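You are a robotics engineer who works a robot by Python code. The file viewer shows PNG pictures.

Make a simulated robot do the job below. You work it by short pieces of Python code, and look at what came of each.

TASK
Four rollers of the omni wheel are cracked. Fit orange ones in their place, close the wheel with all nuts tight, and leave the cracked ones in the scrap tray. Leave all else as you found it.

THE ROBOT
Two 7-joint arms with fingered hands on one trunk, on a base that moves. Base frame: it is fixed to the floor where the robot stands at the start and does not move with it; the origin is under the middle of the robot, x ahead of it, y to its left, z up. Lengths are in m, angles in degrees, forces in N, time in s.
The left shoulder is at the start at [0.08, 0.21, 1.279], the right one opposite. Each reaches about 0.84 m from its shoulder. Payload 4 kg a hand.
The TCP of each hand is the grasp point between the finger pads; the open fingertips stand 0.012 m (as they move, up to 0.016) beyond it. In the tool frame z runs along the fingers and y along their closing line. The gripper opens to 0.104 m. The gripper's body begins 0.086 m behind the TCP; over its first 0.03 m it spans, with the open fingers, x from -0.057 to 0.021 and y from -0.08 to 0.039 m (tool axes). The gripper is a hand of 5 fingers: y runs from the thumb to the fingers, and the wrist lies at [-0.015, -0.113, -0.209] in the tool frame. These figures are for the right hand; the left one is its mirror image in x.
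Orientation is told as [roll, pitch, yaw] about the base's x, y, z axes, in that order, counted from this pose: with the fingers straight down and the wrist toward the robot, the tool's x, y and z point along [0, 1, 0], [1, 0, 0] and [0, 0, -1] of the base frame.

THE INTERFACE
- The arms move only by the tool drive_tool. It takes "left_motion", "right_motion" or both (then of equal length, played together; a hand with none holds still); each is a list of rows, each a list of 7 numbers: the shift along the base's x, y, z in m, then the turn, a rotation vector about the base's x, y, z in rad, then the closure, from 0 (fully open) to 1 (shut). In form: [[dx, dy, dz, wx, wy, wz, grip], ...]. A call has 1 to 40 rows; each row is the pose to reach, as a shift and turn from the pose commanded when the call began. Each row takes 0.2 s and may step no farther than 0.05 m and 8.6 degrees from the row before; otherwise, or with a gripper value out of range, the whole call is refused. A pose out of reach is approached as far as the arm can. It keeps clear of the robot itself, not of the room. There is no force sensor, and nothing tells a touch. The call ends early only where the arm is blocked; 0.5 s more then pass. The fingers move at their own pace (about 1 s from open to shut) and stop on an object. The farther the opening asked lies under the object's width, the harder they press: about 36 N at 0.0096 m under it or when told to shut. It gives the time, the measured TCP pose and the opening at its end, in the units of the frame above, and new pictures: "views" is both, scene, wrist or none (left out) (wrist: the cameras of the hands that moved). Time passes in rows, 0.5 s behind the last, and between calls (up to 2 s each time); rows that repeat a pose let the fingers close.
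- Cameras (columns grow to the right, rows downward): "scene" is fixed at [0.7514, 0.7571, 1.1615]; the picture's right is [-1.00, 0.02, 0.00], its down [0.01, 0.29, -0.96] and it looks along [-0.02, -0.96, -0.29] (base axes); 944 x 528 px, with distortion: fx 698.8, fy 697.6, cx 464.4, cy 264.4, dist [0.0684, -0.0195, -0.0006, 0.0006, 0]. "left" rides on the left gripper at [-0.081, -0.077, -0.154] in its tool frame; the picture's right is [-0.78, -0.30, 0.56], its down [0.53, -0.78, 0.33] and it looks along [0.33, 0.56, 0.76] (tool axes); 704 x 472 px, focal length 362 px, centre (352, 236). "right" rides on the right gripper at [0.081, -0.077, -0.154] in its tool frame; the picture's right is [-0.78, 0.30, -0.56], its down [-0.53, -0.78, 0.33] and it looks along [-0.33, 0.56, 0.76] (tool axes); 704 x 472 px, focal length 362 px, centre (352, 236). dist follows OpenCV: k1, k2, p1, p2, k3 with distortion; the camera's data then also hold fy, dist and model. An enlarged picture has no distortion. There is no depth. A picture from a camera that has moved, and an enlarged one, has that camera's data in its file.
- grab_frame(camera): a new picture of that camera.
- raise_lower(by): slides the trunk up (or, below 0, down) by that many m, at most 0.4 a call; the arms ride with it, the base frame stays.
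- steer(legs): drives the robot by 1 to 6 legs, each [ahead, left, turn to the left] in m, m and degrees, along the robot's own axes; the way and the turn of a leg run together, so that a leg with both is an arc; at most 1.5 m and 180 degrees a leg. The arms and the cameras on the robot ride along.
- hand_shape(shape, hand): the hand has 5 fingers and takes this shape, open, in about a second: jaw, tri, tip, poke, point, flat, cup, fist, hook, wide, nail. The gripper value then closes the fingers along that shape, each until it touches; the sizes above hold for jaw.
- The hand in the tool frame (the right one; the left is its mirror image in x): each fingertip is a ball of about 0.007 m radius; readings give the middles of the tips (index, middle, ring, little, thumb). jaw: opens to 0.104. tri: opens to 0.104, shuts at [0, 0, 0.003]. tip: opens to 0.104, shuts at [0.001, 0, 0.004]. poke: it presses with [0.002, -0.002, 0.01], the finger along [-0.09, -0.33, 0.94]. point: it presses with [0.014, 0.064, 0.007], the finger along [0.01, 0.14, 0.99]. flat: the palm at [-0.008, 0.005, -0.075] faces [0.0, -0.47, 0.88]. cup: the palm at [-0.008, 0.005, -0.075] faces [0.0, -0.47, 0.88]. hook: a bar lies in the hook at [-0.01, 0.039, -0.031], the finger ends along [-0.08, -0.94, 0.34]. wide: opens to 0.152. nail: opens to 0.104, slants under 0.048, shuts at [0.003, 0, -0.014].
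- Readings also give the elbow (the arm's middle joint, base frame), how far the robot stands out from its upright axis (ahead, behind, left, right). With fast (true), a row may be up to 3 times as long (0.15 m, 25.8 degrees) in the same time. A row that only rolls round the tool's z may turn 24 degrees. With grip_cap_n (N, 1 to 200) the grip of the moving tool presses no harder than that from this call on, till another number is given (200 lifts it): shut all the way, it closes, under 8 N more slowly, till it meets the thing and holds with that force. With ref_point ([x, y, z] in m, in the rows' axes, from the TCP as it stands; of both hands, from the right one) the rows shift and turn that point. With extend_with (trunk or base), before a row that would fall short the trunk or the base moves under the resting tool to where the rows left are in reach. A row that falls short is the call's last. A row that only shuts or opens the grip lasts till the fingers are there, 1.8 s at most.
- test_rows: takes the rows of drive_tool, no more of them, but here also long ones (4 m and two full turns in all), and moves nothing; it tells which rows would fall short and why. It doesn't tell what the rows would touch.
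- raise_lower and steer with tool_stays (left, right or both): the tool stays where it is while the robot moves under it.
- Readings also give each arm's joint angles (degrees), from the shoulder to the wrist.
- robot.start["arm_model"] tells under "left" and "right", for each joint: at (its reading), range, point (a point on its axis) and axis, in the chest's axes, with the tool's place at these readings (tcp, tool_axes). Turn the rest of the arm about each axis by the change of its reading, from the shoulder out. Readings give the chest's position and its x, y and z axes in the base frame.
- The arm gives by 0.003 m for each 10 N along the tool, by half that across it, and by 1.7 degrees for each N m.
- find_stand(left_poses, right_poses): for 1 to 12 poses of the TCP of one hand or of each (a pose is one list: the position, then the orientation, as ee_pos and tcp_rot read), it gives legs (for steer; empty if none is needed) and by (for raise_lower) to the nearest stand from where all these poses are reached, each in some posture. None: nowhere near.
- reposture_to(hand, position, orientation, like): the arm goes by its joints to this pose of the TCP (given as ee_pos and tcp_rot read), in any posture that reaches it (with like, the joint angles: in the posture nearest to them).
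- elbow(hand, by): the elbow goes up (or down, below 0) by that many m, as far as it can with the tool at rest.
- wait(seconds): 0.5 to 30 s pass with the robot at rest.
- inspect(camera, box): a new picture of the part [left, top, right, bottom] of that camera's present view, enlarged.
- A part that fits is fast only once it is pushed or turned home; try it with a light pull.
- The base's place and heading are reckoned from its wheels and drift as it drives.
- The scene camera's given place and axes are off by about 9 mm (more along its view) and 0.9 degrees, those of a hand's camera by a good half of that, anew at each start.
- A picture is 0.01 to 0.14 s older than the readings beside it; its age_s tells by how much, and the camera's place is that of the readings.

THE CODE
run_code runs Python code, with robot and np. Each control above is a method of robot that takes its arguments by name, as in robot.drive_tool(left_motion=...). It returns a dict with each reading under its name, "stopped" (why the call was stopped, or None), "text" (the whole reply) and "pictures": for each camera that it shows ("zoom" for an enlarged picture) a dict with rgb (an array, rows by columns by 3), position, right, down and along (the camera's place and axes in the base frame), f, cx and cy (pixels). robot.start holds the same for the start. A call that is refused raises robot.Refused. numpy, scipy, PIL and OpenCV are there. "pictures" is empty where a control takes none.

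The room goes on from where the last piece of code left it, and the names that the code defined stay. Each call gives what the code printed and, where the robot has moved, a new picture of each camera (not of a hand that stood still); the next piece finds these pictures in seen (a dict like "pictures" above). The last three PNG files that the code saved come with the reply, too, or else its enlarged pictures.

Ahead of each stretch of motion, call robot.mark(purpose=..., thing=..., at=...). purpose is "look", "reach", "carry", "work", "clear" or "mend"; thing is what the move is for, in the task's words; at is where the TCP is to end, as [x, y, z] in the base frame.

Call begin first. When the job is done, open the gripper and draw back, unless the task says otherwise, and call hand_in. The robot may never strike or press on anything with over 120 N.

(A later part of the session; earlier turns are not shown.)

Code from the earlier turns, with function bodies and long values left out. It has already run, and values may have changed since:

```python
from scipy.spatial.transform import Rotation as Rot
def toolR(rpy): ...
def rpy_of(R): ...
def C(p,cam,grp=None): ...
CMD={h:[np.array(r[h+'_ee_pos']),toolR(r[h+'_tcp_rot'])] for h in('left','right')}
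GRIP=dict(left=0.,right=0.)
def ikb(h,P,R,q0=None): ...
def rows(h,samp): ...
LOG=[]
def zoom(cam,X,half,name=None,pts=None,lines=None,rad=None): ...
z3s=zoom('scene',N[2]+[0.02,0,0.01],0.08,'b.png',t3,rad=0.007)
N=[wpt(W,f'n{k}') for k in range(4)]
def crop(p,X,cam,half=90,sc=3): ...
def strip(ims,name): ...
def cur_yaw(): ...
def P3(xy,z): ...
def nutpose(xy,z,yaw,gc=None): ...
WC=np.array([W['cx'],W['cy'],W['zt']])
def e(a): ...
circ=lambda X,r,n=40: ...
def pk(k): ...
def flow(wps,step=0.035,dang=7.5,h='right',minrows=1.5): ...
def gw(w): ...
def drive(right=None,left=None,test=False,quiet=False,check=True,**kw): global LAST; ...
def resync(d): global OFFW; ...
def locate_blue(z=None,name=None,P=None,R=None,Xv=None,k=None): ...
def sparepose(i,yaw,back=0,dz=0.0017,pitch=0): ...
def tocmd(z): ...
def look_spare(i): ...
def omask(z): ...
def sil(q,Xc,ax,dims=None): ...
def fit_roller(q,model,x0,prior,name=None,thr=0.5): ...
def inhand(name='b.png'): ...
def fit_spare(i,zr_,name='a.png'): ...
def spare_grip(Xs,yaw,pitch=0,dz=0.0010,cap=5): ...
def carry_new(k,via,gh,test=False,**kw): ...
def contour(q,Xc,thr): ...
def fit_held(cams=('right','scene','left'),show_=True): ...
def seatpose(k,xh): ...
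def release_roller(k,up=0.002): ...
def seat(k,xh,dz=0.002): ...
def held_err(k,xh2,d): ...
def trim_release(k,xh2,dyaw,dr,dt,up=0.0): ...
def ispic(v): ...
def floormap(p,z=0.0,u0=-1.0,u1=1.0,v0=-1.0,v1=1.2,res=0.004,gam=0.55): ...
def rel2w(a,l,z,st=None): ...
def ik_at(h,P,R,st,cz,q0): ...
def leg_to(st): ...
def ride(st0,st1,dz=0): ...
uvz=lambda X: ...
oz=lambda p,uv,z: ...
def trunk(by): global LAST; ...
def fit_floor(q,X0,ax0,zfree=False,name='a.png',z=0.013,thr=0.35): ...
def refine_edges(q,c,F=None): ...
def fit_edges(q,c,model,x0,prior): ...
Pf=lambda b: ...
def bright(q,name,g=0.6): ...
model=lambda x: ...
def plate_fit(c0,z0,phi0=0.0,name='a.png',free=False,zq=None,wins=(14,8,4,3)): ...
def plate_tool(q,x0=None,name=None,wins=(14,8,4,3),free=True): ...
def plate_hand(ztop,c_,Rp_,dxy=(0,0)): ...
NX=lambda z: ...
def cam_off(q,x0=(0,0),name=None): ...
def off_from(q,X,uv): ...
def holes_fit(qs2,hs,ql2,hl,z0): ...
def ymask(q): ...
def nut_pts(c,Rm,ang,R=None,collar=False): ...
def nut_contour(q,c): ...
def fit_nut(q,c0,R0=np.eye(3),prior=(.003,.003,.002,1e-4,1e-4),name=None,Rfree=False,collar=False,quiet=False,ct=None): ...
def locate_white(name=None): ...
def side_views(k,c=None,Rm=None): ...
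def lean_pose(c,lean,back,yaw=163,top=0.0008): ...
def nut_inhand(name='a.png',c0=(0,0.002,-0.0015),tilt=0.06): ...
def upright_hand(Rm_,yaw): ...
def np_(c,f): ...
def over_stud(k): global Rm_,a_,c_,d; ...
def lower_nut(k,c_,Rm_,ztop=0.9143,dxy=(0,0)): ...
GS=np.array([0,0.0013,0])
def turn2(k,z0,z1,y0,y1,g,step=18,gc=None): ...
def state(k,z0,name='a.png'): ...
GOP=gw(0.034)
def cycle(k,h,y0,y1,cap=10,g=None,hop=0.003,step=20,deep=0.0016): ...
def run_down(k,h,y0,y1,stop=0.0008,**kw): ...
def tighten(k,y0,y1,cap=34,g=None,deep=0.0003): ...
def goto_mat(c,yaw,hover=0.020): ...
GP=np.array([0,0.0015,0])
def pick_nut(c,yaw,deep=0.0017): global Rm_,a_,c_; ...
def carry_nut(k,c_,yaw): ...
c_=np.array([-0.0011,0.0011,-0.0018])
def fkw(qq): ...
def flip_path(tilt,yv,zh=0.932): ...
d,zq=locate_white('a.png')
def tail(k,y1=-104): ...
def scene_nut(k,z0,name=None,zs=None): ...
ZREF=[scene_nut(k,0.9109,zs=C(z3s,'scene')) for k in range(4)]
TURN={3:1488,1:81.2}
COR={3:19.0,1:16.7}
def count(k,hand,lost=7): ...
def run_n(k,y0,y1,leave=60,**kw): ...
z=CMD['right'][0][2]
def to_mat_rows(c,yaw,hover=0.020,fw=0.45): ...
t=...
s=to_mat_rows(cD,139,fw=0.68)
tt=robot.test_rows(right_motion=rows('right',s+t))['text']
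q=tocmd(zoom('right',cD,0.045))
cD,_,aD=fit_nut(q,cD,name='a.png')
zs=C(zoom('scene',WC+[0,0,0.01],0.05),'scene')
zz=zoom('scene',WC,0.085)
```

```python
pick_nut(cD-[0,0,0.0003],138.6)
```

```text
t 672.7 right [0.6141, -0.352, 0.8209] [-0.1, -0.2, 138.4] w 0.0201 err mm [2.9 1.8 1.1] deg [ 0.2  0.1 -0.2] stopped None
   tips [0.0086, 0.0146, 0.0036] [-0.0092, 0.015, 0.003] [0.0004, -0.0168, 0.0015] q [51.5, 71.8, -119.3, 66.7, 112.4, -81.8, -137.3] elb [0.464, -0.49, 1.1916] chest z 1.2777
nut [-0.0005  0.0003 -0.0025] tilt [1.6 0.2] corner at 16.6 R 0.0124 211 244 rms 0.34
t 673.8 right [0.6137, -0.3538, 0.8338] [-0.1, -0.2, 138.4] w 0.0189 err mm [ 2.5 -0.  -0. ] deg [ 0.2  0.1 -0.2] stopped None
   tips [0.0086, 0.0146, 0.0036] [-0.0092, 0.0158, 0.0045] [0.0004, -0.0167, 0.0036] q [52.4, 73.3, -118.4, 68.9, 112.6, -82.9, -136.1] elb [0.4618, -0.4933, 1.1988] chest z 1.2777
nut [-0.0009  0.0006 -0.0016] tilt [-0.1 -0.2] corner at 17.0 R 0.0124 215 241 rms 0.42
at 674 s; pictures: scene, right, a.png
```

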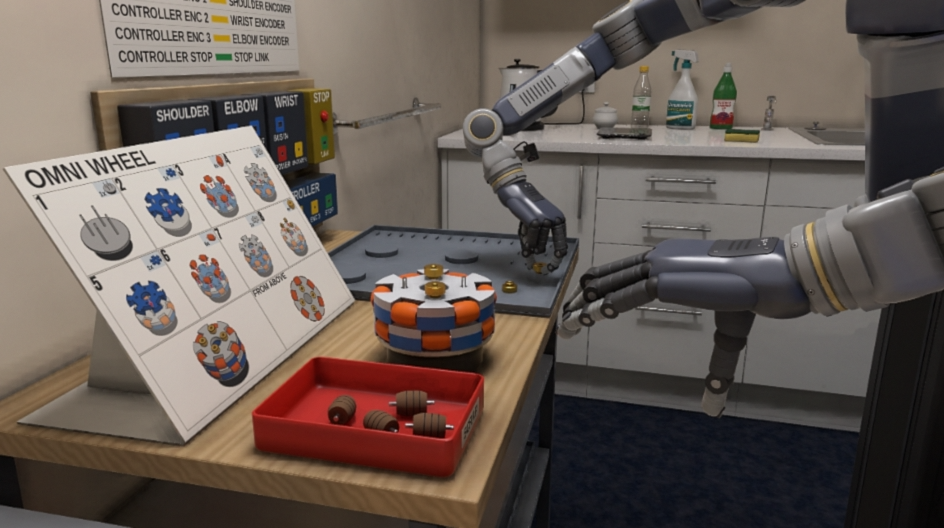

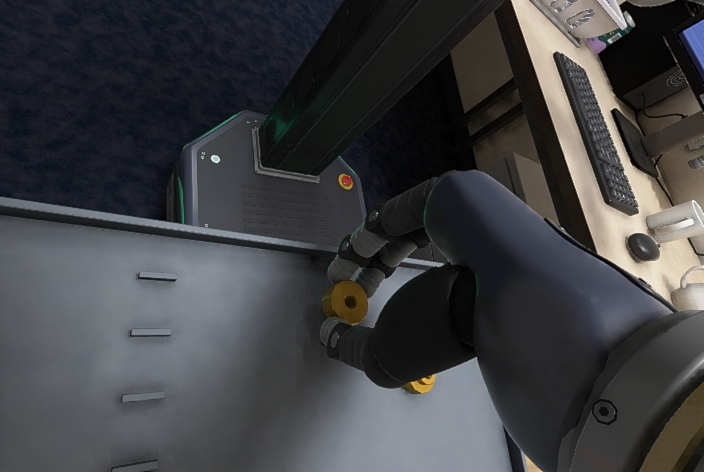

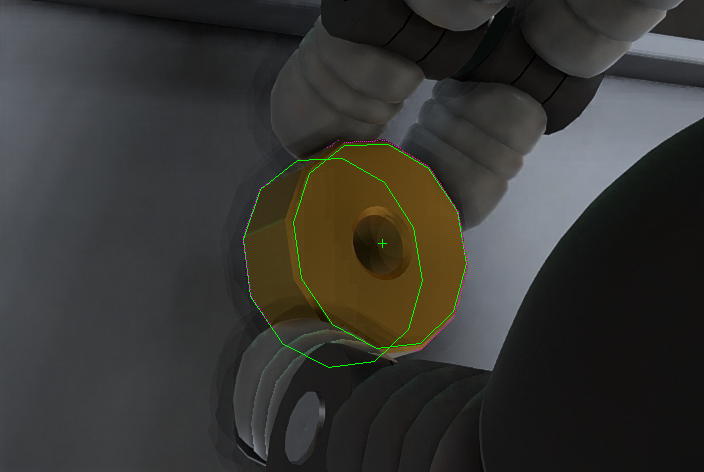

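```python
for y0,y1 in((116,-102),(124,-102),(130,-102),(116,-108),(116,-114)):
    t=[(np.array([0.72,-0.2,0.93]),toolR([0,0,128]),0.8),(*nutpose(N[0],0.915,y0,GS),0.8)]+[(*nutpose(N[0],0.913,y,GS),0.8) for y in(70,20,-40,-80,y1,-40,20,70,y0)]
    print(y0,y1,robot.test_rows(right_motion=rows('right',t))['text'][:130])
```

```text
116 -102 every row is in reach
right fingertips at the last pose, as now bent (base frame): [[0.804, -0.041, 0.908], [0.819, -0.032, 0.908]
124 -102 every row is in reach
right fingertips at the last pose, as now bent (base frame): [[0.803, -0.043, 0.908], [0.817, -0.032, 0.908]
130 -102 every row is in reach
right fingertips at the last pose, as now bent (base frame): [[0.802, -0.044, 0.908], [0.815, -0.032, 0.908]
116 -108 every row is in reach
right fingertips at the last pose, as now bent (base frame): [[0.804, -0.041, 0.908], [0.819, -0.032, 0.908]
116 -114 every row is in reach
right fingertips at the last pose, as now bent (base frame): [[0.804, -0.041, 0.908], [0.819, -0.032, 0.908]
at 674 s; pictures: scene
```

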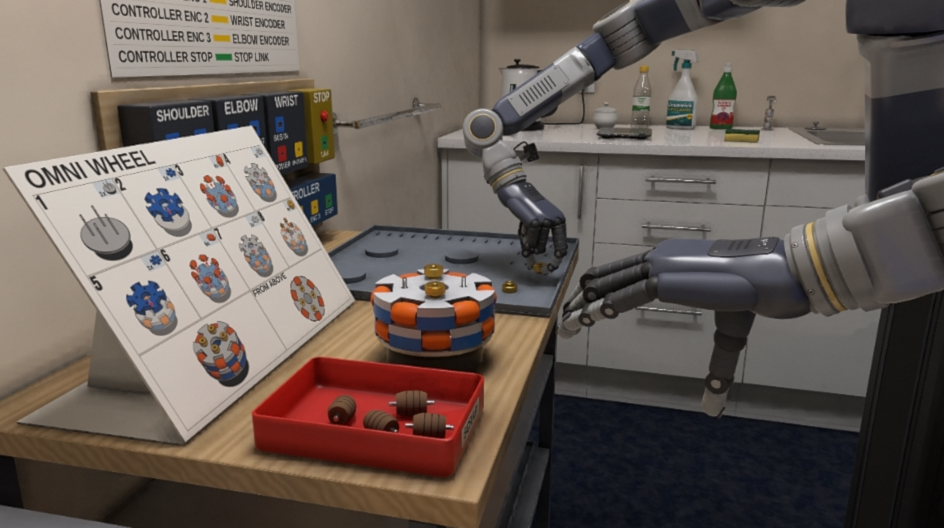

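```python
for y,q0 in((116,None),(124,None),(130,None),(-102,[-30,68,-55,25,30,-113,150]),(-108,[-30,68,-55,25,30,-113,150])):print(y,ikb('right',*nutpose(N[0],0.913,y,GS),q0=q0))
WOFF=np.array([0.0005,0.0002,0])
carry_nut(0,c_,122)
zs,zl=over_stud(0)
```

```text
116 (array([  -2.,   76., -100.,   33.,  128.,  -77., -100.]), True, array([ 0.63 , -0.29 ,  1.209]), array([ 0.879, -0.146,  1.122]))
124 (array([  -7.,   76.,  -99.,   25.,  128.,  -84., -109.]), True, array([ 0.634, -0.265,  1.208]), array([ 0.891, -0.136,  1.122]))
130 (array([ -11.,   76.,  -98.,   18.,  127.,  -89., -116.]), True, array([ 0.635, -0.243,  1.206]), array([ 0.9  , -0.128,  1.122]))
-102 (array([ -33.,   70.,  -65.,   19.,   38., -108.,  141.]), True, array([ 0.609, -0.138,  1.169]), array([0.824, 0.066, 1.122]))
-108 (array([ -36.,   73.,  -66.,   10.,   42., -107.,  143.]), True, array([ 0.607, -0.122,  1.181]), array([0.836, 0.064, 1.122]))
t 678.5 right [0.8169, -0.0497, 0.9257] [-0.1, 0.0, 122.1] w 0.0188 err mm [ 2.4  0.7 -0.2] deg [ 0.1 -0.1  0.1] stopped None
   tips [0.0092, 0.0138, 0.004] [-0.0091, 0.0147, 0.0029] [-0.0005, -0.018, 0.0037] q [-3.9, 76.8, -97.3, 30.0, 126.6, -82.1, -105.0] elb [0.6309, -0.2796, 1.2135] chest z 1.2802
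nut [-0.0006 -0.0001 -0.0021] tilt [ 0.1 -0.4] corner at 15.9 R 0.0124 196 234 rms 0.30
plate [ 0.7793 -0.0517  0.8962] yaw -0.74 tilt [-0.  0.] 126 133 rms 0.37
hand true-cmd [ 0.22  0.34 -0.32]
nut bottom - stud top mm [ 0.25 -0.55  4.19] axis [0.006 0.005 1.   ]
at 679 s; pictures: scene, right, a.png, b.png, c.png
```

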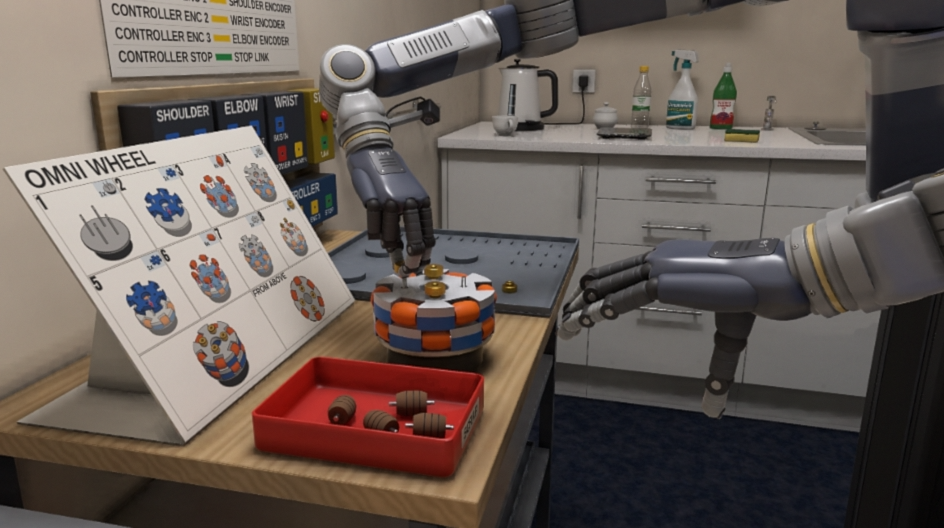

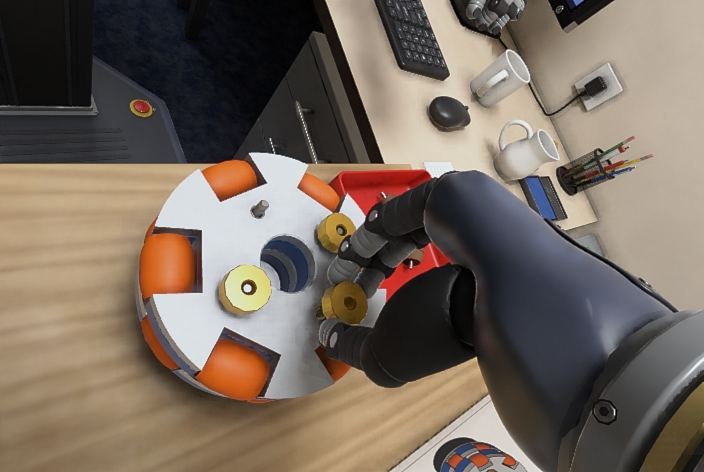

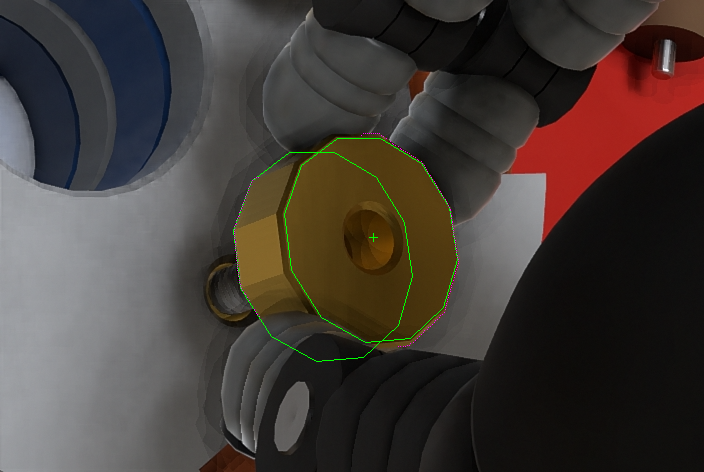

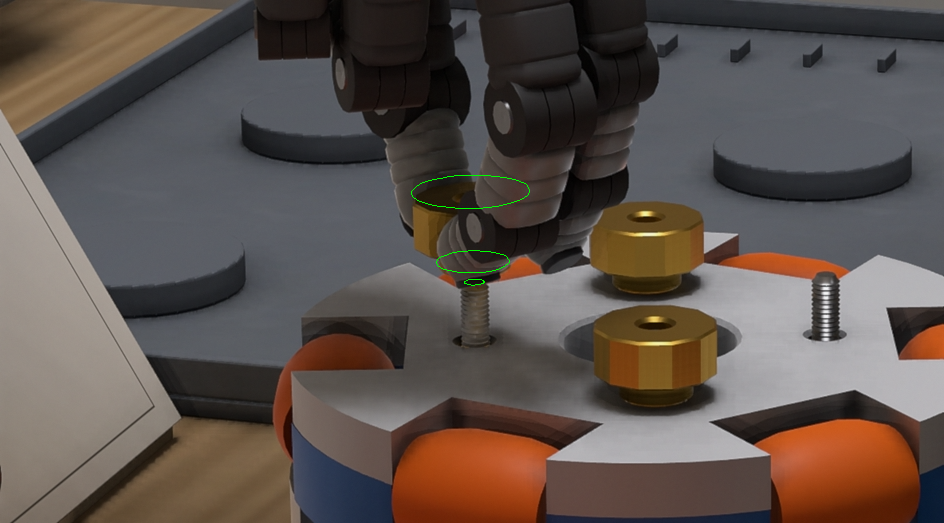

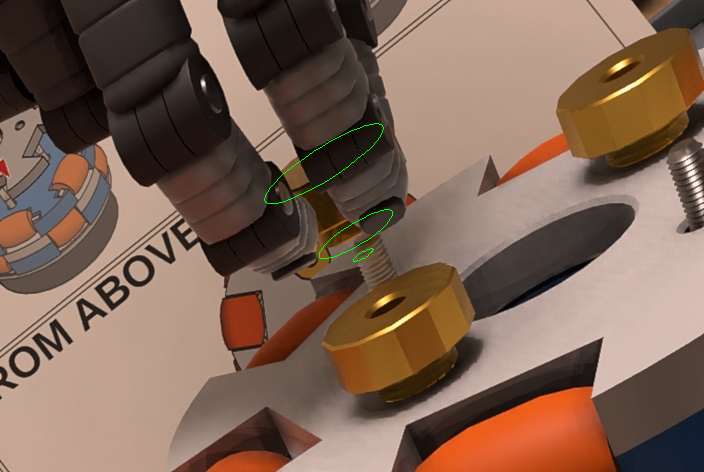

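```python
resync(d);c_=np.array([-0.0008,0.0002,-0.0017]);Rm_=np.diag([1.,-1,-1])
lower_nut(0,c_,Rm_,ztop=0.9146)
a,h=state(0,0.915);TURN[0]=0;COR[0]=a
```

```text
t 679.8 right [0.8174, -0.0499, 0.9128] [0.0, 0.0, 122.1] w 0.0183 err mm [ 3.1  0.1 -0.1] deg [0.  0.  0.1] stopped None
   tips [0.0092, 0.0138, 0.004] [-0.0091, 0.0147, 0.0029] [-0.0005, -0.018, 0.0037] q [-5.0, 75.4, -96.9, 27.7, 126.2, -82.0, -106.4] elb [0.6326, -0.2751, 1.2099] chest z 1.2802
nut in tool [-0.2 -0.2 -2.6] corner(base) 17.9 | scene: over tight 4.01 mm corner 14.2
at 680 s; pictures: scene, right, a.png, b.png
```

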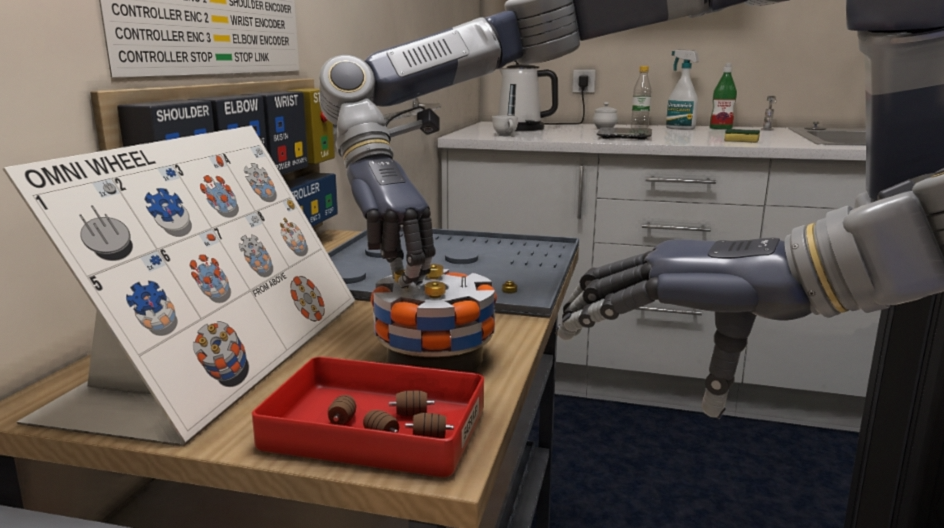

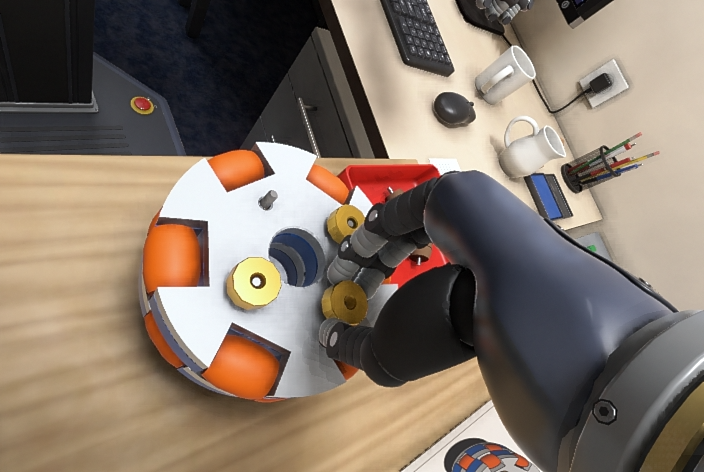

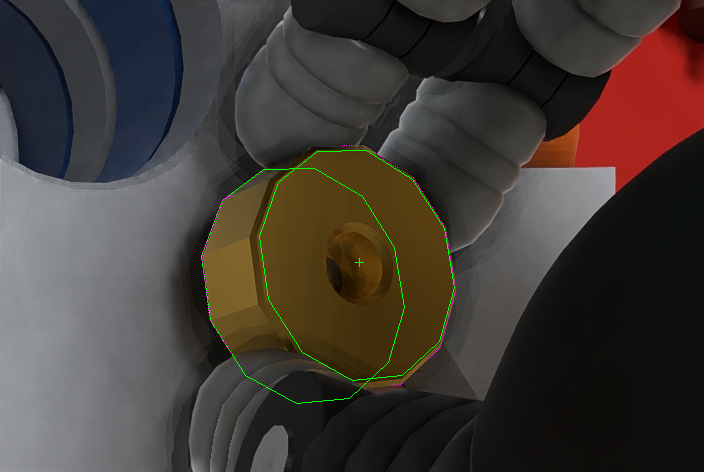

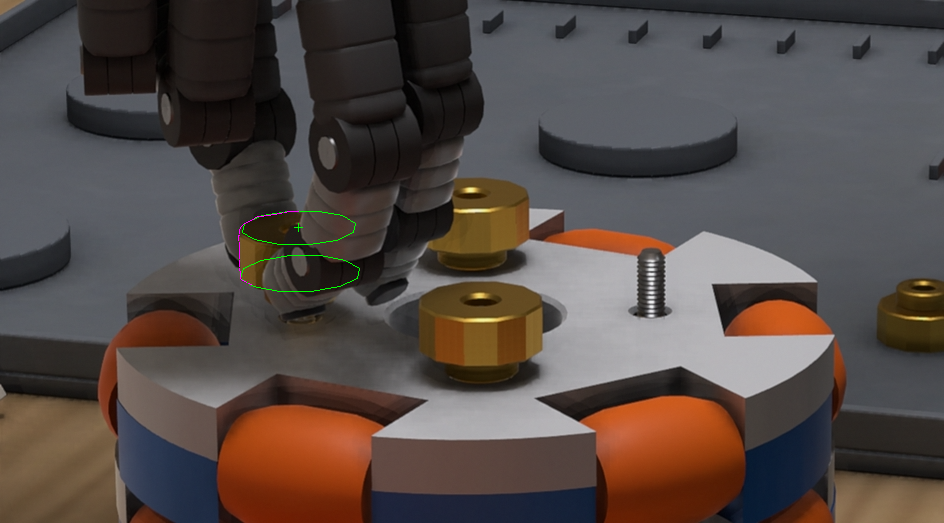

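```python
robot.mark(purpose='work',thing='nut',at=list(map(float,N[0])))
z=CMD['right'][0][2]
drive(right=turn2(0,z,z-0.0006,122,-102,GRIP['right'],19,gc=np.array([0,0.0006,0])))
h=count(0,224)
assert h<0.0037
GOP=gw(0.033)
run_n(0,122,-102,leave=20,hop=0.0038)
```

```text
t 685.5 right [0.8175, -0.0494, 0.9129] [0.2, -0.3, -102.2] w 0.0195 err mm [ 2.5 -0.6  0.6] deg [-0.3 -0.1 -0.2] stopped None
   tips [0.0085, 0.015, 0.0036] [-0.0091, 0.0155, 0.0035] [0.0008, -0.0167, 0.0019] q [-48.0, 66.7, 39.3, 20.2, -65.9, -105.2, 125.4] elb [0.549, -0.0536, 1.1453] chest z 1.2767
nut in tool [ 0.   0.9 -2.5] corner(base) 5.1 | scene: over tight 3.43 mm corner 3.8
   nut 0 turned 222.8 of 224, total 223, expected over tight 3.39, seen 3.43
t 693.2 right [0.8175, -0.049, 0.9127] [0.1, -0.2, -102.1] w 0.0182 err mm [ 2.3 -0.8  0. ] deg [-0.2 -0.1 -0.1] stopped None
   tips [0.0085, 0.0151, 0.0048] [-0.0094, 0.0162, 0.0034] [0.0011, -0.0156, 0.0033] q [-48.1, 66.9, 40.3, 20.0, -66.8, -104.9, 125.3] elb [0.549, -0.0514, 1.145] chest z 1.2769
nut in tool [ 0.1  1.4 -2.1] corner(base) 29.7 | scene: over tight 2.81 mm corner 1.1
   nut 0 turned 215.4 of 224, total 438, expected over tight 2.79, seen 2.81
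t 701.1 right [0.818, -0.0501, 0.911] [0.4, -0.4, -102.3] w 0.0192 err mm [ 2.8 -1.9 -1.1] deg [-0.5 -0.3 -0.3] stopped None
   tips [0.009, 0.0153, 0.0046] [-0.0092, 0.0143, 0.0038] [0.0009, -0.017, 0.0016] q [-48.1, 66.9, 41.2, 19.6, -67.9, -104.6, 125.9] elb [0.548, -0.0497, 1.1471] chest z 1.2782
nut in tool [-0.   0.3 -3.1] corner(base) 23.6 | scene: over tight 2.22 mm corner 28.1
   nut 0 turned 216.0 of 224, total 654, expected over tight 2.19, seen 2.22
t 708.9 right [0.8183, -0.0486, 0.9107] [-0.1, -0.3, -102.0] w 0.0211 err mm [ 3.1 -0.4 -0.8] deg [-0.3  0.2 -0. ] stopped None
   tips [0.0071, 0.0171, 0.0044] [-0.0092, 0.0159, 0.0024] [-0.0004, -0.0157, 0.002] q [-47.9, 67.2, 41.3, 19.1, -67.6, -104.6, 125.6] elb [0.5493, -0.0518, 1.147] chest z 1.2778
nut in tool [ 0.1  1.9 -2.4] corner(base) 9.2 | scene: over tight 1.68 mm corner 18.5
   nut 0 turned 224.4 of 224, total 879, expected over tight 1.57, seen 1.68
t 716.5 right [0.8171, -0.0485, 0.9095] [0.0, -0.3, -101.9] w 0.0199 err mm [ 1.9 -0.3 -1.3] deg [-0.3  0.1  0.1] stopped None
   tips [0.0078, 0.0159, 0.003] [-0.0087, 0.0162, 0.004] [-0.0004, -0.0157, 0.002] q [-47.9, 67.3, 42.4, 18.7, -68.7, -104.2, 125.7] elb [0.5486, -0.0521, 1.1483] chest z 1.278
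nut in tool [ 0.3  1.5 -2.9] corner(base) 1.7 | scene: over tight 0.97 mm corner 2.2
   nut 0 turned 217.5 of 224, total 1096, expected over tight 0.96, seen 0.97
t 724.4 right [0.8172, -0.049, 0.9095] [0.4, -0.5, -102.2] w 0.0192 err mm [ 2.  -0.8 -0.7] deg [-0.6 -0.3 -0.2] stopped None
   tips [0.0089, 0.0154, 0.004] [-0.0087, 0.0162, 0.004] [-0.0004, -0.0157, 0.002] q [-48.2, 67.3, 43.7, 18.9, -70.2, -103.9, 126.0] elb [0.5479, -0.049, 1.1476] chest z 1.2779
nut in tool [ 0.   1.1 -2.4] corner(base) 27.9 | scene: over tight 0.36 mm corner 0.2
   nut 0 turned 213.9 of 224, total 1310, expected over tight 0.37, seen 0.36
at 724 s; pictures: scene, right, a.png, b.png
```

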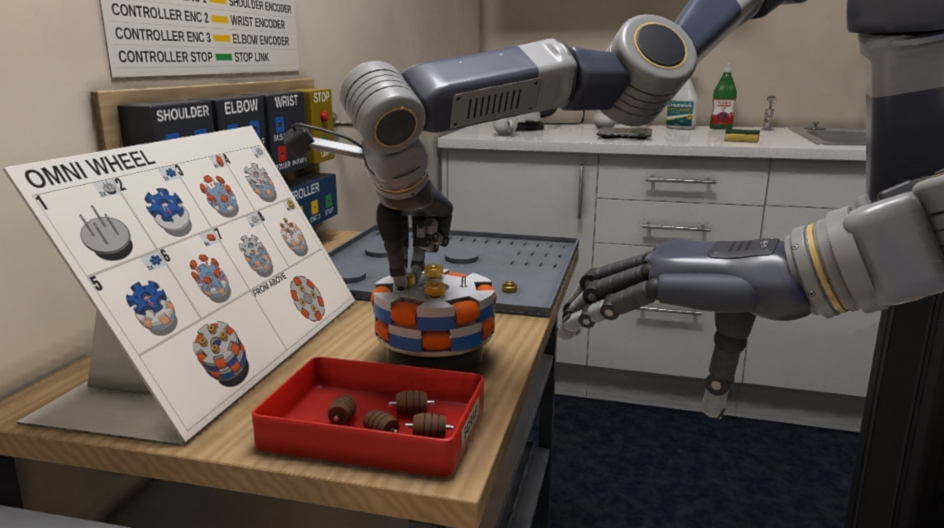

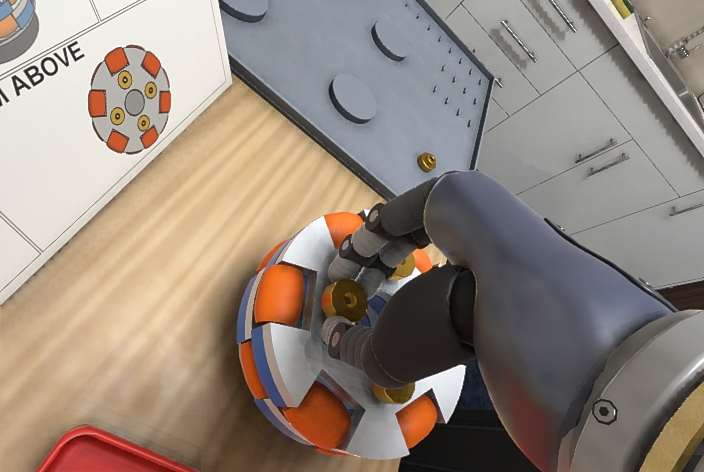

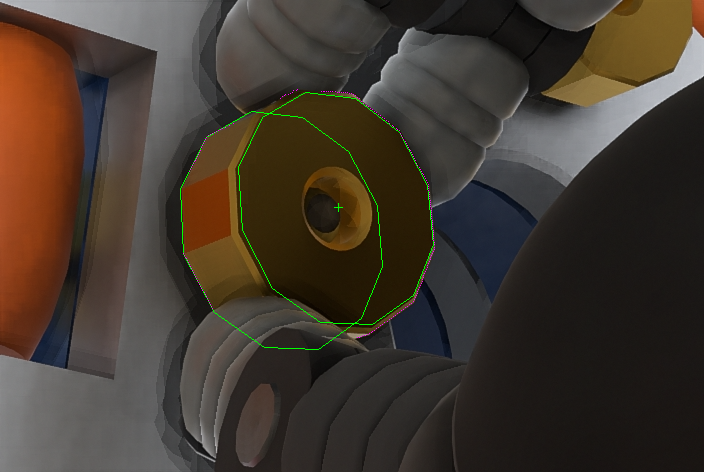

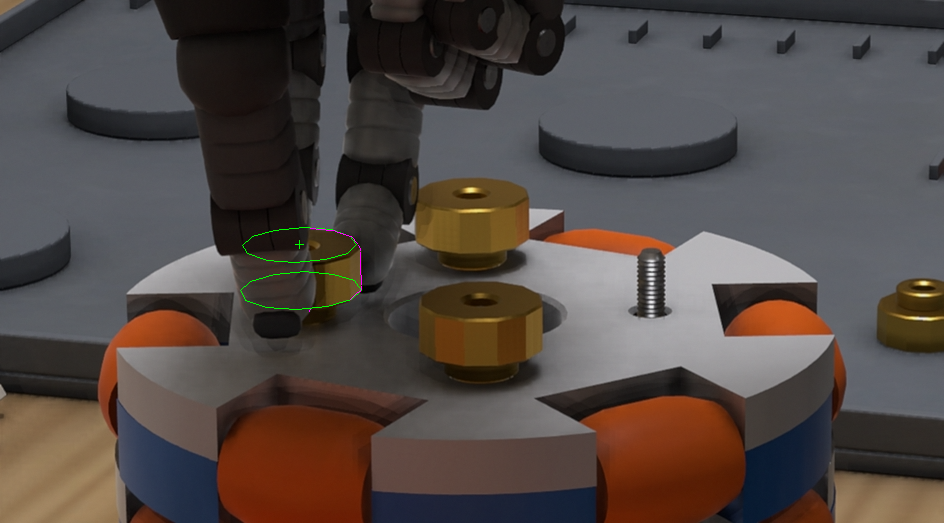

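```python
cycle(0,0.00036,122,-74,cap=34,g=gw(0.009),deep=0.0,step=16,hop=0.0035)
h=count(0,196,15)
z=CMD['right'][0][2]
for y in(-74,-88):
    drive(right=turn2(0,z,z,y,y-14,GRIP['right'],7));h=count(0,14,7)
```

```text
t 732.0 right [0.8166, -0.0481, 0.9093] [-0.1, -0.1, -73.8] w 0.0163 err mm [ 2.   0.1 -1.4] deg [-0.1  0.1  0.2] stopped None
   tips [0.0072, 0.0153, 0.0042] [-0.0098, 0.0171, 0.0023] [-0.0025, -0.0133, 0.0018] q [-59.4, 54.3, 41.0, 46.5, -69.3, -94.9, 92.3] elb [0.4881, -0.0397, 1.0887] chest z 1.2775
nut in tool [-0.2  1.8 -2.2] corner(base) 21.2 | scene: over tight -0.02 mm corner 15.7
   nut 0 turned 186.7 of 196, total 1497, expected over tight -0.15, seen -0.02
t 733.0 right [0.8163, -0.0486, 0.9097] [-0.1, -0.1, -87.6] w 0.0162 err mm [ 1.4 -0.5 -1. ] deg [-0.1  0.1  0.4] stopped None
   tips [0.0072, 0.0153, 0.0042] [-0.0091, 0.0153, 0.0031] [-0.0016, -0.0148, 0.0026] q [-54.8, 60.3, 42.0, 34.6, -70.8, -100.1, 107.6] elb [0.5124, -0.0387, 1.1148] chest z 1.2775
nut in tool [ 0.5  1.8 -2. ] corner(base) 5.1 | scene: over tight 0.08 mm corner 5.5
   nut 0 turned 16.1 of 14, total 1513, expected over tight -0.19, seen 0.08
t 734.0 right [0.8186, -0.0493, 0.9104] [-0.2, -0.4, -101.8] w 0.0162 err mm [ 3.4 -1.1 -0.3] deg [-0.4  0.3  0.2] stopped None
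   tips [0.0072, 0.0153, 0.0042] [-0.0091, 0.0153, 0.0031] [-0.0015, -0.0148, 0.0026] q [-48.1, 67.5, 43.8, 18.7, -70.3, -104.0, 125.4] elb [0.5522, -0.0492, 1.1473] chest z 1.2776
nut in tool [ 0.2  1.8 -2.1] corner(base) 24.0 | scene: over tight -0.13 mm corner 29.9
   nut 0 turned 11.1 of 14, total 1524, expected over tight -0.22, seen -0.13
at 734 s; pictures: scene, right, a.png, b.png
```

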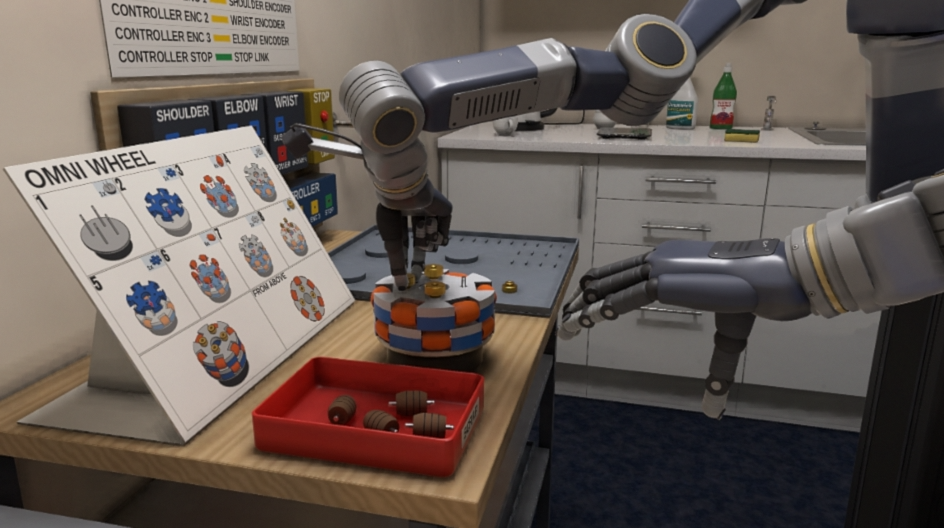

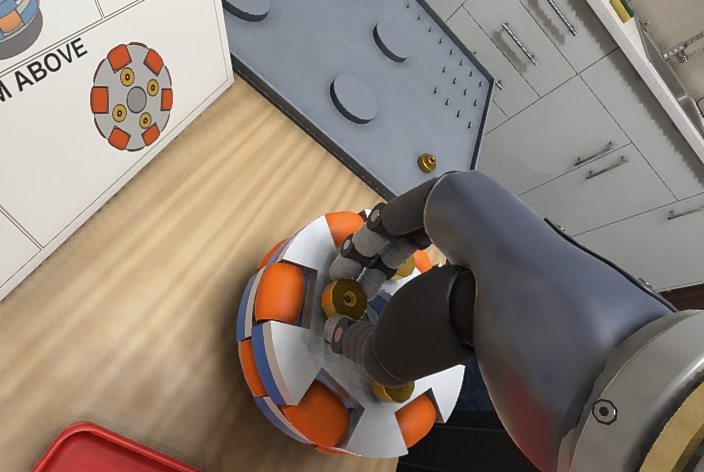

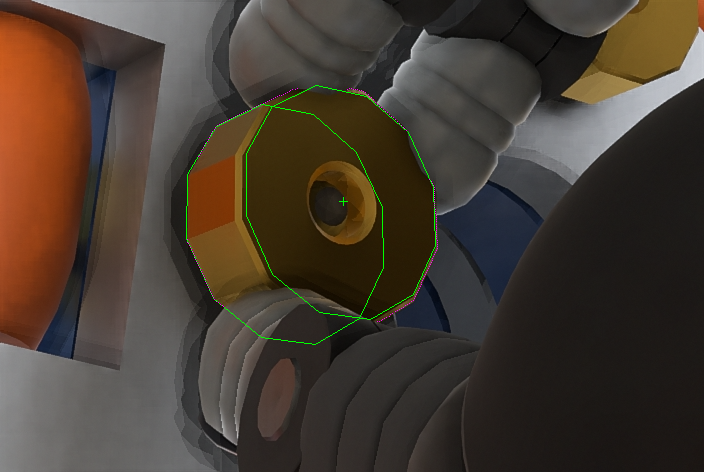

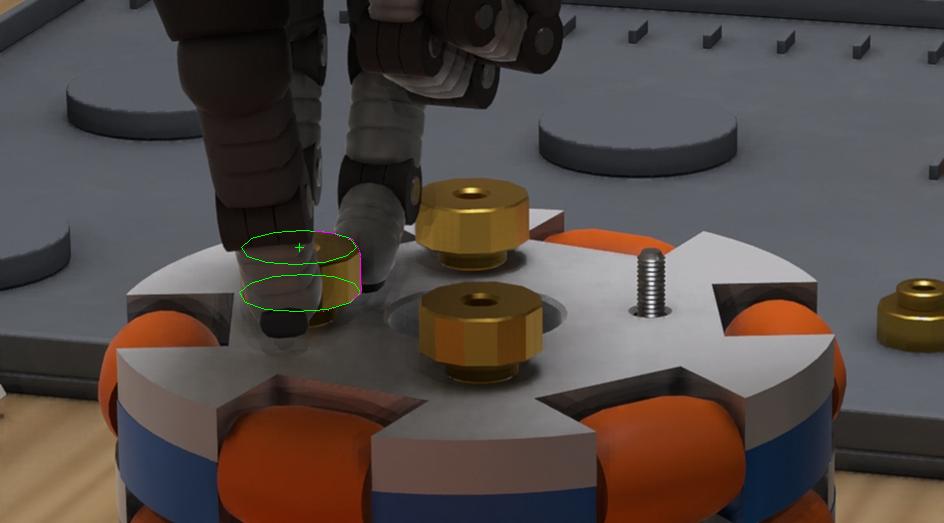

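```python
def leanR(psi,th):
    R0_=toolR([0,0,psi]);Rr=Rot.from_rotvec(np.radians(th)*R0_[:,1]).as_matrix()@R0_
    if th and (-Rr[:,2]@R0_[:,0])*th<0: Rr=Rot.from_rotvec(-np.radians(th)*R0_[:,1]).as_matrix()@R0_
    return Rr
print(rpy_of(leanR(109.3,40)),-leanR(109.3,40)[:,2])
XFn=np.array([0.6665,-0.3011,0.815])
for psi in(-40.7,-10.7,19.3,49.3,79.3,109.3,139.3):
    out=[];q0=[45,60,-95,70,np.interp(psi,[-40,20,80,140],[20,40,95,105]),-60,np.interp(psi,[-40,20,80,140],[70,20,-65,-130])]
    q00=ikb('right',XFn,leanR(psi,0),q0=q0)[0]
    for ths in((20,36,52),(-18,-36)):
        qq=q00
        for th in ths: qq,ok,el,wr=ikb('right',XFn,leanR(psi,th),q0=qq)
        out.append((th,ok,qq.tolist(),el.tolist()))
    print(psi,q00);[print('    ',o) for o in out]
```

```text
[-40.   -0.  109.3] [-0.6067 -0.2125  0.766 ]
-40.7 [  79.   38. -122.  103.   -5.  -75.   83.]
     (52, True, [-5.0, 17.0, -34.0, 66.0, -46.0, -105.0, 45.0], [0.414, -0.243, 0.986])
     (-36, True, [96.0, 54.0, -141.0, 101.0, -24.0, -27.0, 129.0], [0.264, -0.465, 1.115])
-10.7 [  89.   45. -126.  105.    8.  -50.   51.]
     (52, True, [71.0, 12.0, -116.0, 85.0, -50.0, -86.0, 34.0], [0.338, -0.298, 0.986])
     (-36, True, [77.0, 70.0, -141.0, 89.0, 43.0, 8.0, 67.0], [0.346, -0.513, 1.191])
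19.3 [  89.   50. -120.   99.   45.  -37.   -2.]
     (52, True, [69.0, 42.0, -143.0, 98.0, -37.0, -75.0, 46.0], [0.373, -0.437, 1.066])
     (-36, True, [80.0, 50.0, -106.0, 71.0, 110.0, -54.0, -42.0], [0.325, -0.457, 1.087])
49.3 [  83.   47. -107.   89.   77.  -52.  -56.]
     (52, False, [103.0, 47.0, -143.0, 101.0, -55.0, -24.0, 30.0], [0.244, -0.432, 1.084])
     (-36, True, [57.0, 50.0, -90.0, 50.0, 108.0, -80.0, -62.0], [0.417, -0.446, 1.087])
79.3 [  69.   53. -101.   76.   94.  -66.  -86.]
     (52, True, [103.0, 51.0, -135.0, 92.0, 132.0, -20.0, -168.0], [0.237, -0.444, 1.102])
     (-36, True, [34.0, 58.0, -95.0, 30.0, 115.0, -94.0, -85.0], [0.516, -0.416, 1.121])
109.3 [  54.   59. -101.   65.  102.  -79. -111.]
     (52, True, [97.0, 34.0, -99.0, 75.0, 99.0, -74.0, -166.0], [0.277, -0.382, 1.03])
     (-36, True, [14.0, 61.0, -106.0, 15.0, 117.0, -104.0, -107.0], [0.578, -0.352, 1.137])
139.3 [  40.   64. -106.   57.  104.  -88. -133.]
     (52, False, [64.0, 37.0, -70.0, 54.0, 90.0, -101.0, -168.0], [0.374, -0.398, 1.033])
     (-36, True, [6.0, 63.0, -115.0, 21.0, 111.0, -105.0, -122.0], [0.599, -0.319, 1.148])
at 734 s; pictures: none, as the robot has not moved
```

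```python
def seq(psi,t0,t1):
    g=0.7;s=[(CMD['right'][0]+[0,0,0.03],CMD['right'][1],g),(np.array([0.76,-0.16,0.94]),toolR([0,0,-102+(psi+102)*0.6]),g),(XFn+[0,0,0.07],leanR(psi,t0*0.6),g),(XFn,leanR(psi,t0),g)]
    for a,b in((t0,t1),(t1,t0),(t0,t1)): s+=[(XFn+[0,0,0.004],leanR(psi,a+(b-a)*f),g) for f in(0.33,0.66,1)]
    s+=[(XFn+[0,0,0.03],leanR(psi,0),g),(XFn+[0,0,0.005],leanR(psi,0),g)]
    return s
for psi in(-10.7,19.3,109.3):
  for t0,t1 in((50,-36),(-34,52)):
    s=seq(psi,t0,t1);t=robot.test_rows(right_motion=rows('right',s))['text'];print(psi,t0,t1,t[:200].replace('\n',' '))
```

```text
-10.7 50 -36 every row is in reach right fingertips at the last pose, as now bent (base frame): [[0.686, -0.296, 0.816], [0.682, -0.314, 0.817], [0.66, -0.325, 0.886], [0.657, -0.336, 0.891], [0.654, -0.299, 0.818
-10.7 -34 52 every row is in reach right fingertips at the last pose, as now bent (base frame): [[0.686, -0.296, 0.816], [0.682, -0.314, 0.817], [0.66, -0.325, 0.886], [0.657, -0.336, 0.891], [0.654, -0.299, 0.818
19.3 50 -36 every row is in reach right fingertips at the last pose, as now bent (base frame): [[0.681, -0.288, 0.816], [0.686, -0.305, 0.817], [0.673, -0.326, 0.886], [0.677, -0.338, 0.891], [0.655, -0.307, 0.81
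19.3 -34 52 every row is in reach right fingertips at the last pose, as now bent (base frame): [[0.681, -0.288, 0.816], [0.686, -0.305, 0.817], [0.673, -0.326, 0.886], [0.677, -0.338, 0.891], [0.655, -0.307, 0.81
109.3 50 -36 every row is in reach right fingertips at the last pose, as now bent (base frame): [[0.656, -0.289, 0.816], [0.673, -0.284, 0.817], [0.694, -0.297, 0.886], [0.706, -0.293, 0.891], [0.675, -0.315, 0.81
109.3 -34 52 every row is in reach right fingertips at the last pose, as now bent (base frame): [[0.656, -0.289, 0.816], [0.673, -0.284, 0.817], [0.694, -0.297, 0.886], [0.706, -0.293, 0.891], [0.675, -0.315, 0.81
at 734 s; pictures: scene
```

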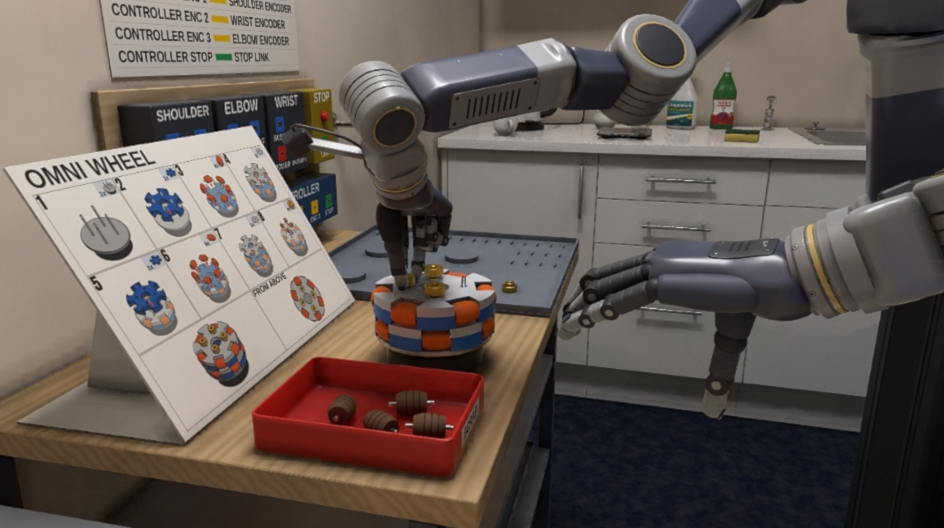

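```python
PSI=109.3
P,R_=CMD['right'];s=[(P,R_,GOP),(P+[0,0,0.008],R_,GOP)];keep=[P.copy(),R_.copy()];g0=GRIP['right'];CMD['right']=[s[-1][0],R_];GRIP['right']=GOP
Ph=XFn+np.array([0,0,0.055])+0.02*e(PSI+90)
s+=flow([(np.array([0.812,-0.055,0.938]),[0,0,-90],GOP),(np.array([0.735,-0.16,0.94]),[0,0,40],0.5),(Ph+[0.012,0.03,0.025],[-12,0,98],0.3),(Ph,[-25,0,PSI],0.2)],step=0.036,dang=13)
CMD['right']=keep;GRIP['right']=g0
tl=[(XFn,leanR(PSI,50),0.7),(XFn,leanR(PSI,10),0.7),(XFn,leanR(PSI,-36),0.7),(XFn+[0,0,0.02],leanR(139,0),0.7),(*nutpose(N[2],0.915,140,GS),GOP)]+tail(2,-100)
tt=robot.test_rows(right_motion=rows('right',s+tl))['text'];print(len(s),tt[:200]);assert 'every row' in tt
robot.mark(purpose='mend',thing='overturned nut',at=list(map(float,XFn)))
drive(right=s,fast=True)
r=robot.hand_shape(shape='tip',hand='right');LAST=r;LOG.append(r);GRIP['right']=0.0
print(r['right_fingertips'],r['right_grip_width'],r['right_ee_pos'],r['right_tcp_rot'])
zs=C(zoom('scene',WC+[0,0,0.01],0.05),'scene')
for k in(3,1,0):zz=scene_nut(k,0.9109,None,zs);print(k,(zz[0]-ZREF[k][0])*1000,zz[1])
q=tocmd(zoom('right',XFn,0.04));cF,RF,aF=fit_nut(q,np.array([0.6665,-0.3011,0.8052]),np.diag([1.,-1,-1]),name='a.png',collar=True)
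zoom('scene',XFn+[0,0,0.04],0.07,'b.png');
```

```text
23 every row is in reach
right fingertips at the last pose, as now bent (base frame): [[0.751, -0.07, 0.909], [0.733, -0.065, 0.91], [0.722, -0.044, 0.979], [0.71, -0.041, 0.984], [0.747, -0.037, 0.911]]
t 740.2 right [0.6504, -0.3081, 0.8702] [-25.1, -0.2, 109.2] w 0.0829 err mm [ 2.8 -0.4  0.2] deg [ 0.2 -0.  -0.1] stopped None
   tips [0.0093, 0.0473, 0.0038] [-0.0097, 0.0488, 0.004] [0.0004, -0.0494, 0.0033] q [43.3, 15.4, -18.8, 87.6, 49.4, -115.2, -136.9] elb [0.3747, -0.2813, 0.9847] chest z 1.2776
[[0.0002, 0.0565, 0.0027], [-0.0094, -0.0028, -0.0451], [-0.0253, -0.0063, -0.0551], [-0.0362, -0.0077, -0.0617], [0.0003, -0.0603, 0.0017]] 0.1004 [0.6506, -0.3084, 0.8694] [-25.0, -0.1, 109.2]
3 -0.0808349012920706 18.94075197432318
1 -0.14470201089356038 19.90900823481121
0 -0.0857957326995118 20.681682933937882
nut [ 0.6673 -0.299   0.8049] tilt [-0. -0.] corner at 23.9 R 0.0124 287 308 rms 0.53
at 741 s; pictures: scene, right, a.png, b.png
```

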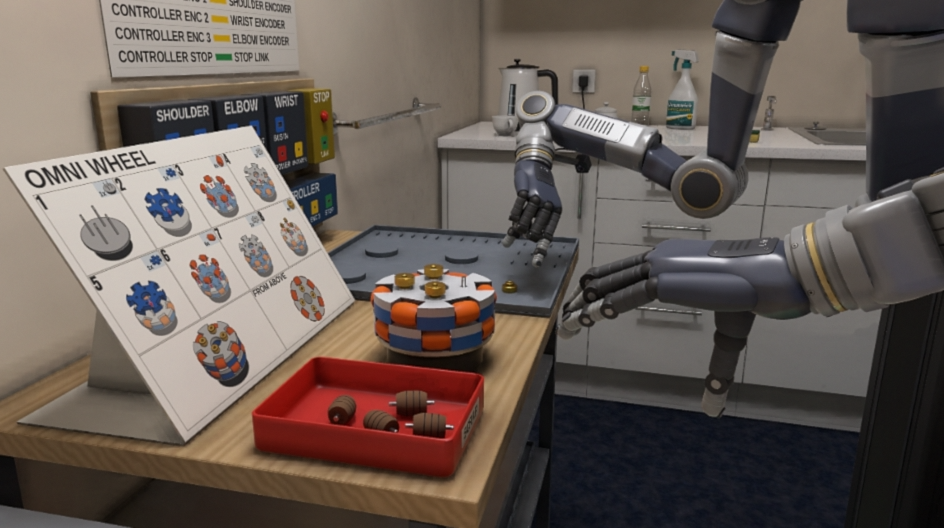

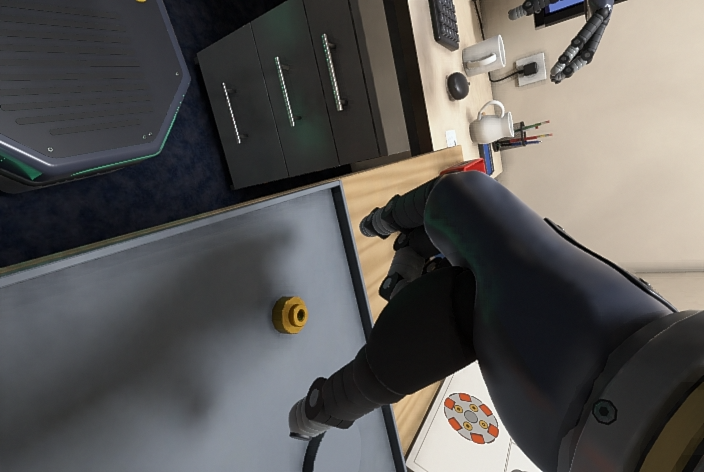

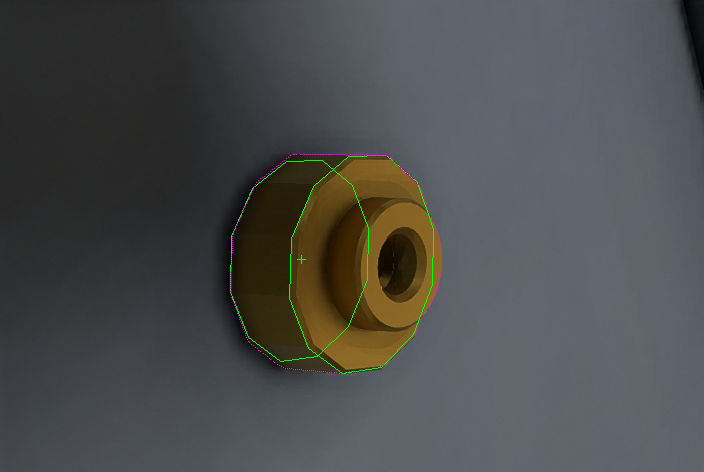

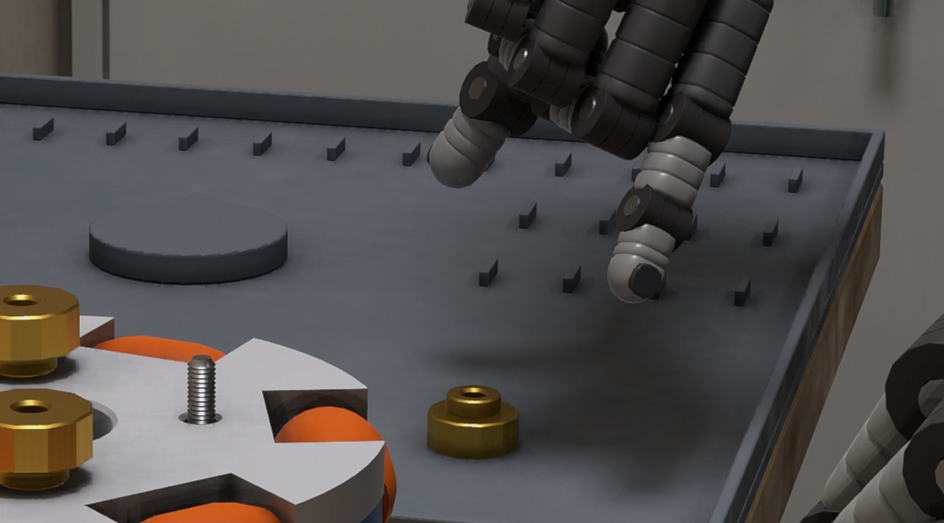

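```python
PSI=110.5;PT=np.array([0,0,0.0035])
def pinch(X,th,psi=None): Rr=leanR(PSI if psi is None else psi,th);return X-Rr@PT,Rr
X1=P3(cF[:2],cF[2]+0.0078);Pq,Rq=pinch(X1+[0,0,0.018],50)
s=flow([(0.45*CMD['right'][0]+0.55*Pq,[-40,0,PSI],gw(0.06)),(Pq,rpy_of(Rq),gw(0.038))],step=0.025,dang=7)
tt=robot.test_rows(right_motion=rows('right',s+[pinch(X1,50)+(0.7,),pinch(X1,10)+(0.7,),pinch(X1,-36)+(0.7,)]))['text'];print(tt[:200]);assert 'every row' in tt
drive(right=s+[s[-1]])
print(LAST['right_fingertips'])
q=tocmd(zoom('right',X1,0.04));cF,RF,aF=fit_nut(q,cF,np.diag([1.,-1,-1]),name='a.png',collar=True)
P,R_=CMD['right'];T=P+np.array(LAST['right_fingertips'])[[0,4]]@R_.T;print(T)
zoom('scene',XFn+[0,0,0.02],0.05,'b.png',T,rad=0.007,lines=[circ(cF,0.012),circ(cF+[0,0,0.015],0.0075)]);
```

```text
every row is in reach
right fingertips at the last pose, as now bent (base frame): [[0.65, -0.247, 0.814], [0.704, -0.289, 0.847], [0.723, -0.286, 0.845], [0.736, -0.283, 0.844], [0.692, -0.355, 0.814
t 743.5 right [0.6678, -0.2999, 0.8326] [-49.9, 0.0, 110.7] w 0.0399 err mm [ 3.   0.  -0.4] deg [-0.   0.1  0.2] stopped None
   tips [0.0006, 0.026, 0.0039] [-0.0089, -0.0037, -0.0475] [-0.0008, -0.0275, 0.0034] q [48.5, 7.7, -14.1, 79.0, 58.6, -105.0, -166.7] elb [0.3533, -0.2485, 0.9765] chest z 1.2776
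[[0.0006, 0.026, 0.0039], [-0.0089, -0.0037, -0.0475], [-0.0253, -0.0063, -0.0551], [-0.0362, -0.0077, -0.0617], [-0.0008, -0.0275, 0.0034]]
nut [ 0.6676 -0.2994  0.8055] tilt [-0. -0.] corner at 24.6 R 0.0124 228 247 rms 0.43
[[ 0.6581 -0.2747  0.83  ]
 [ 0.6773 -0.3246  0.8314]]
at 743 s; pictures: scene, right, a.png, b.png
```

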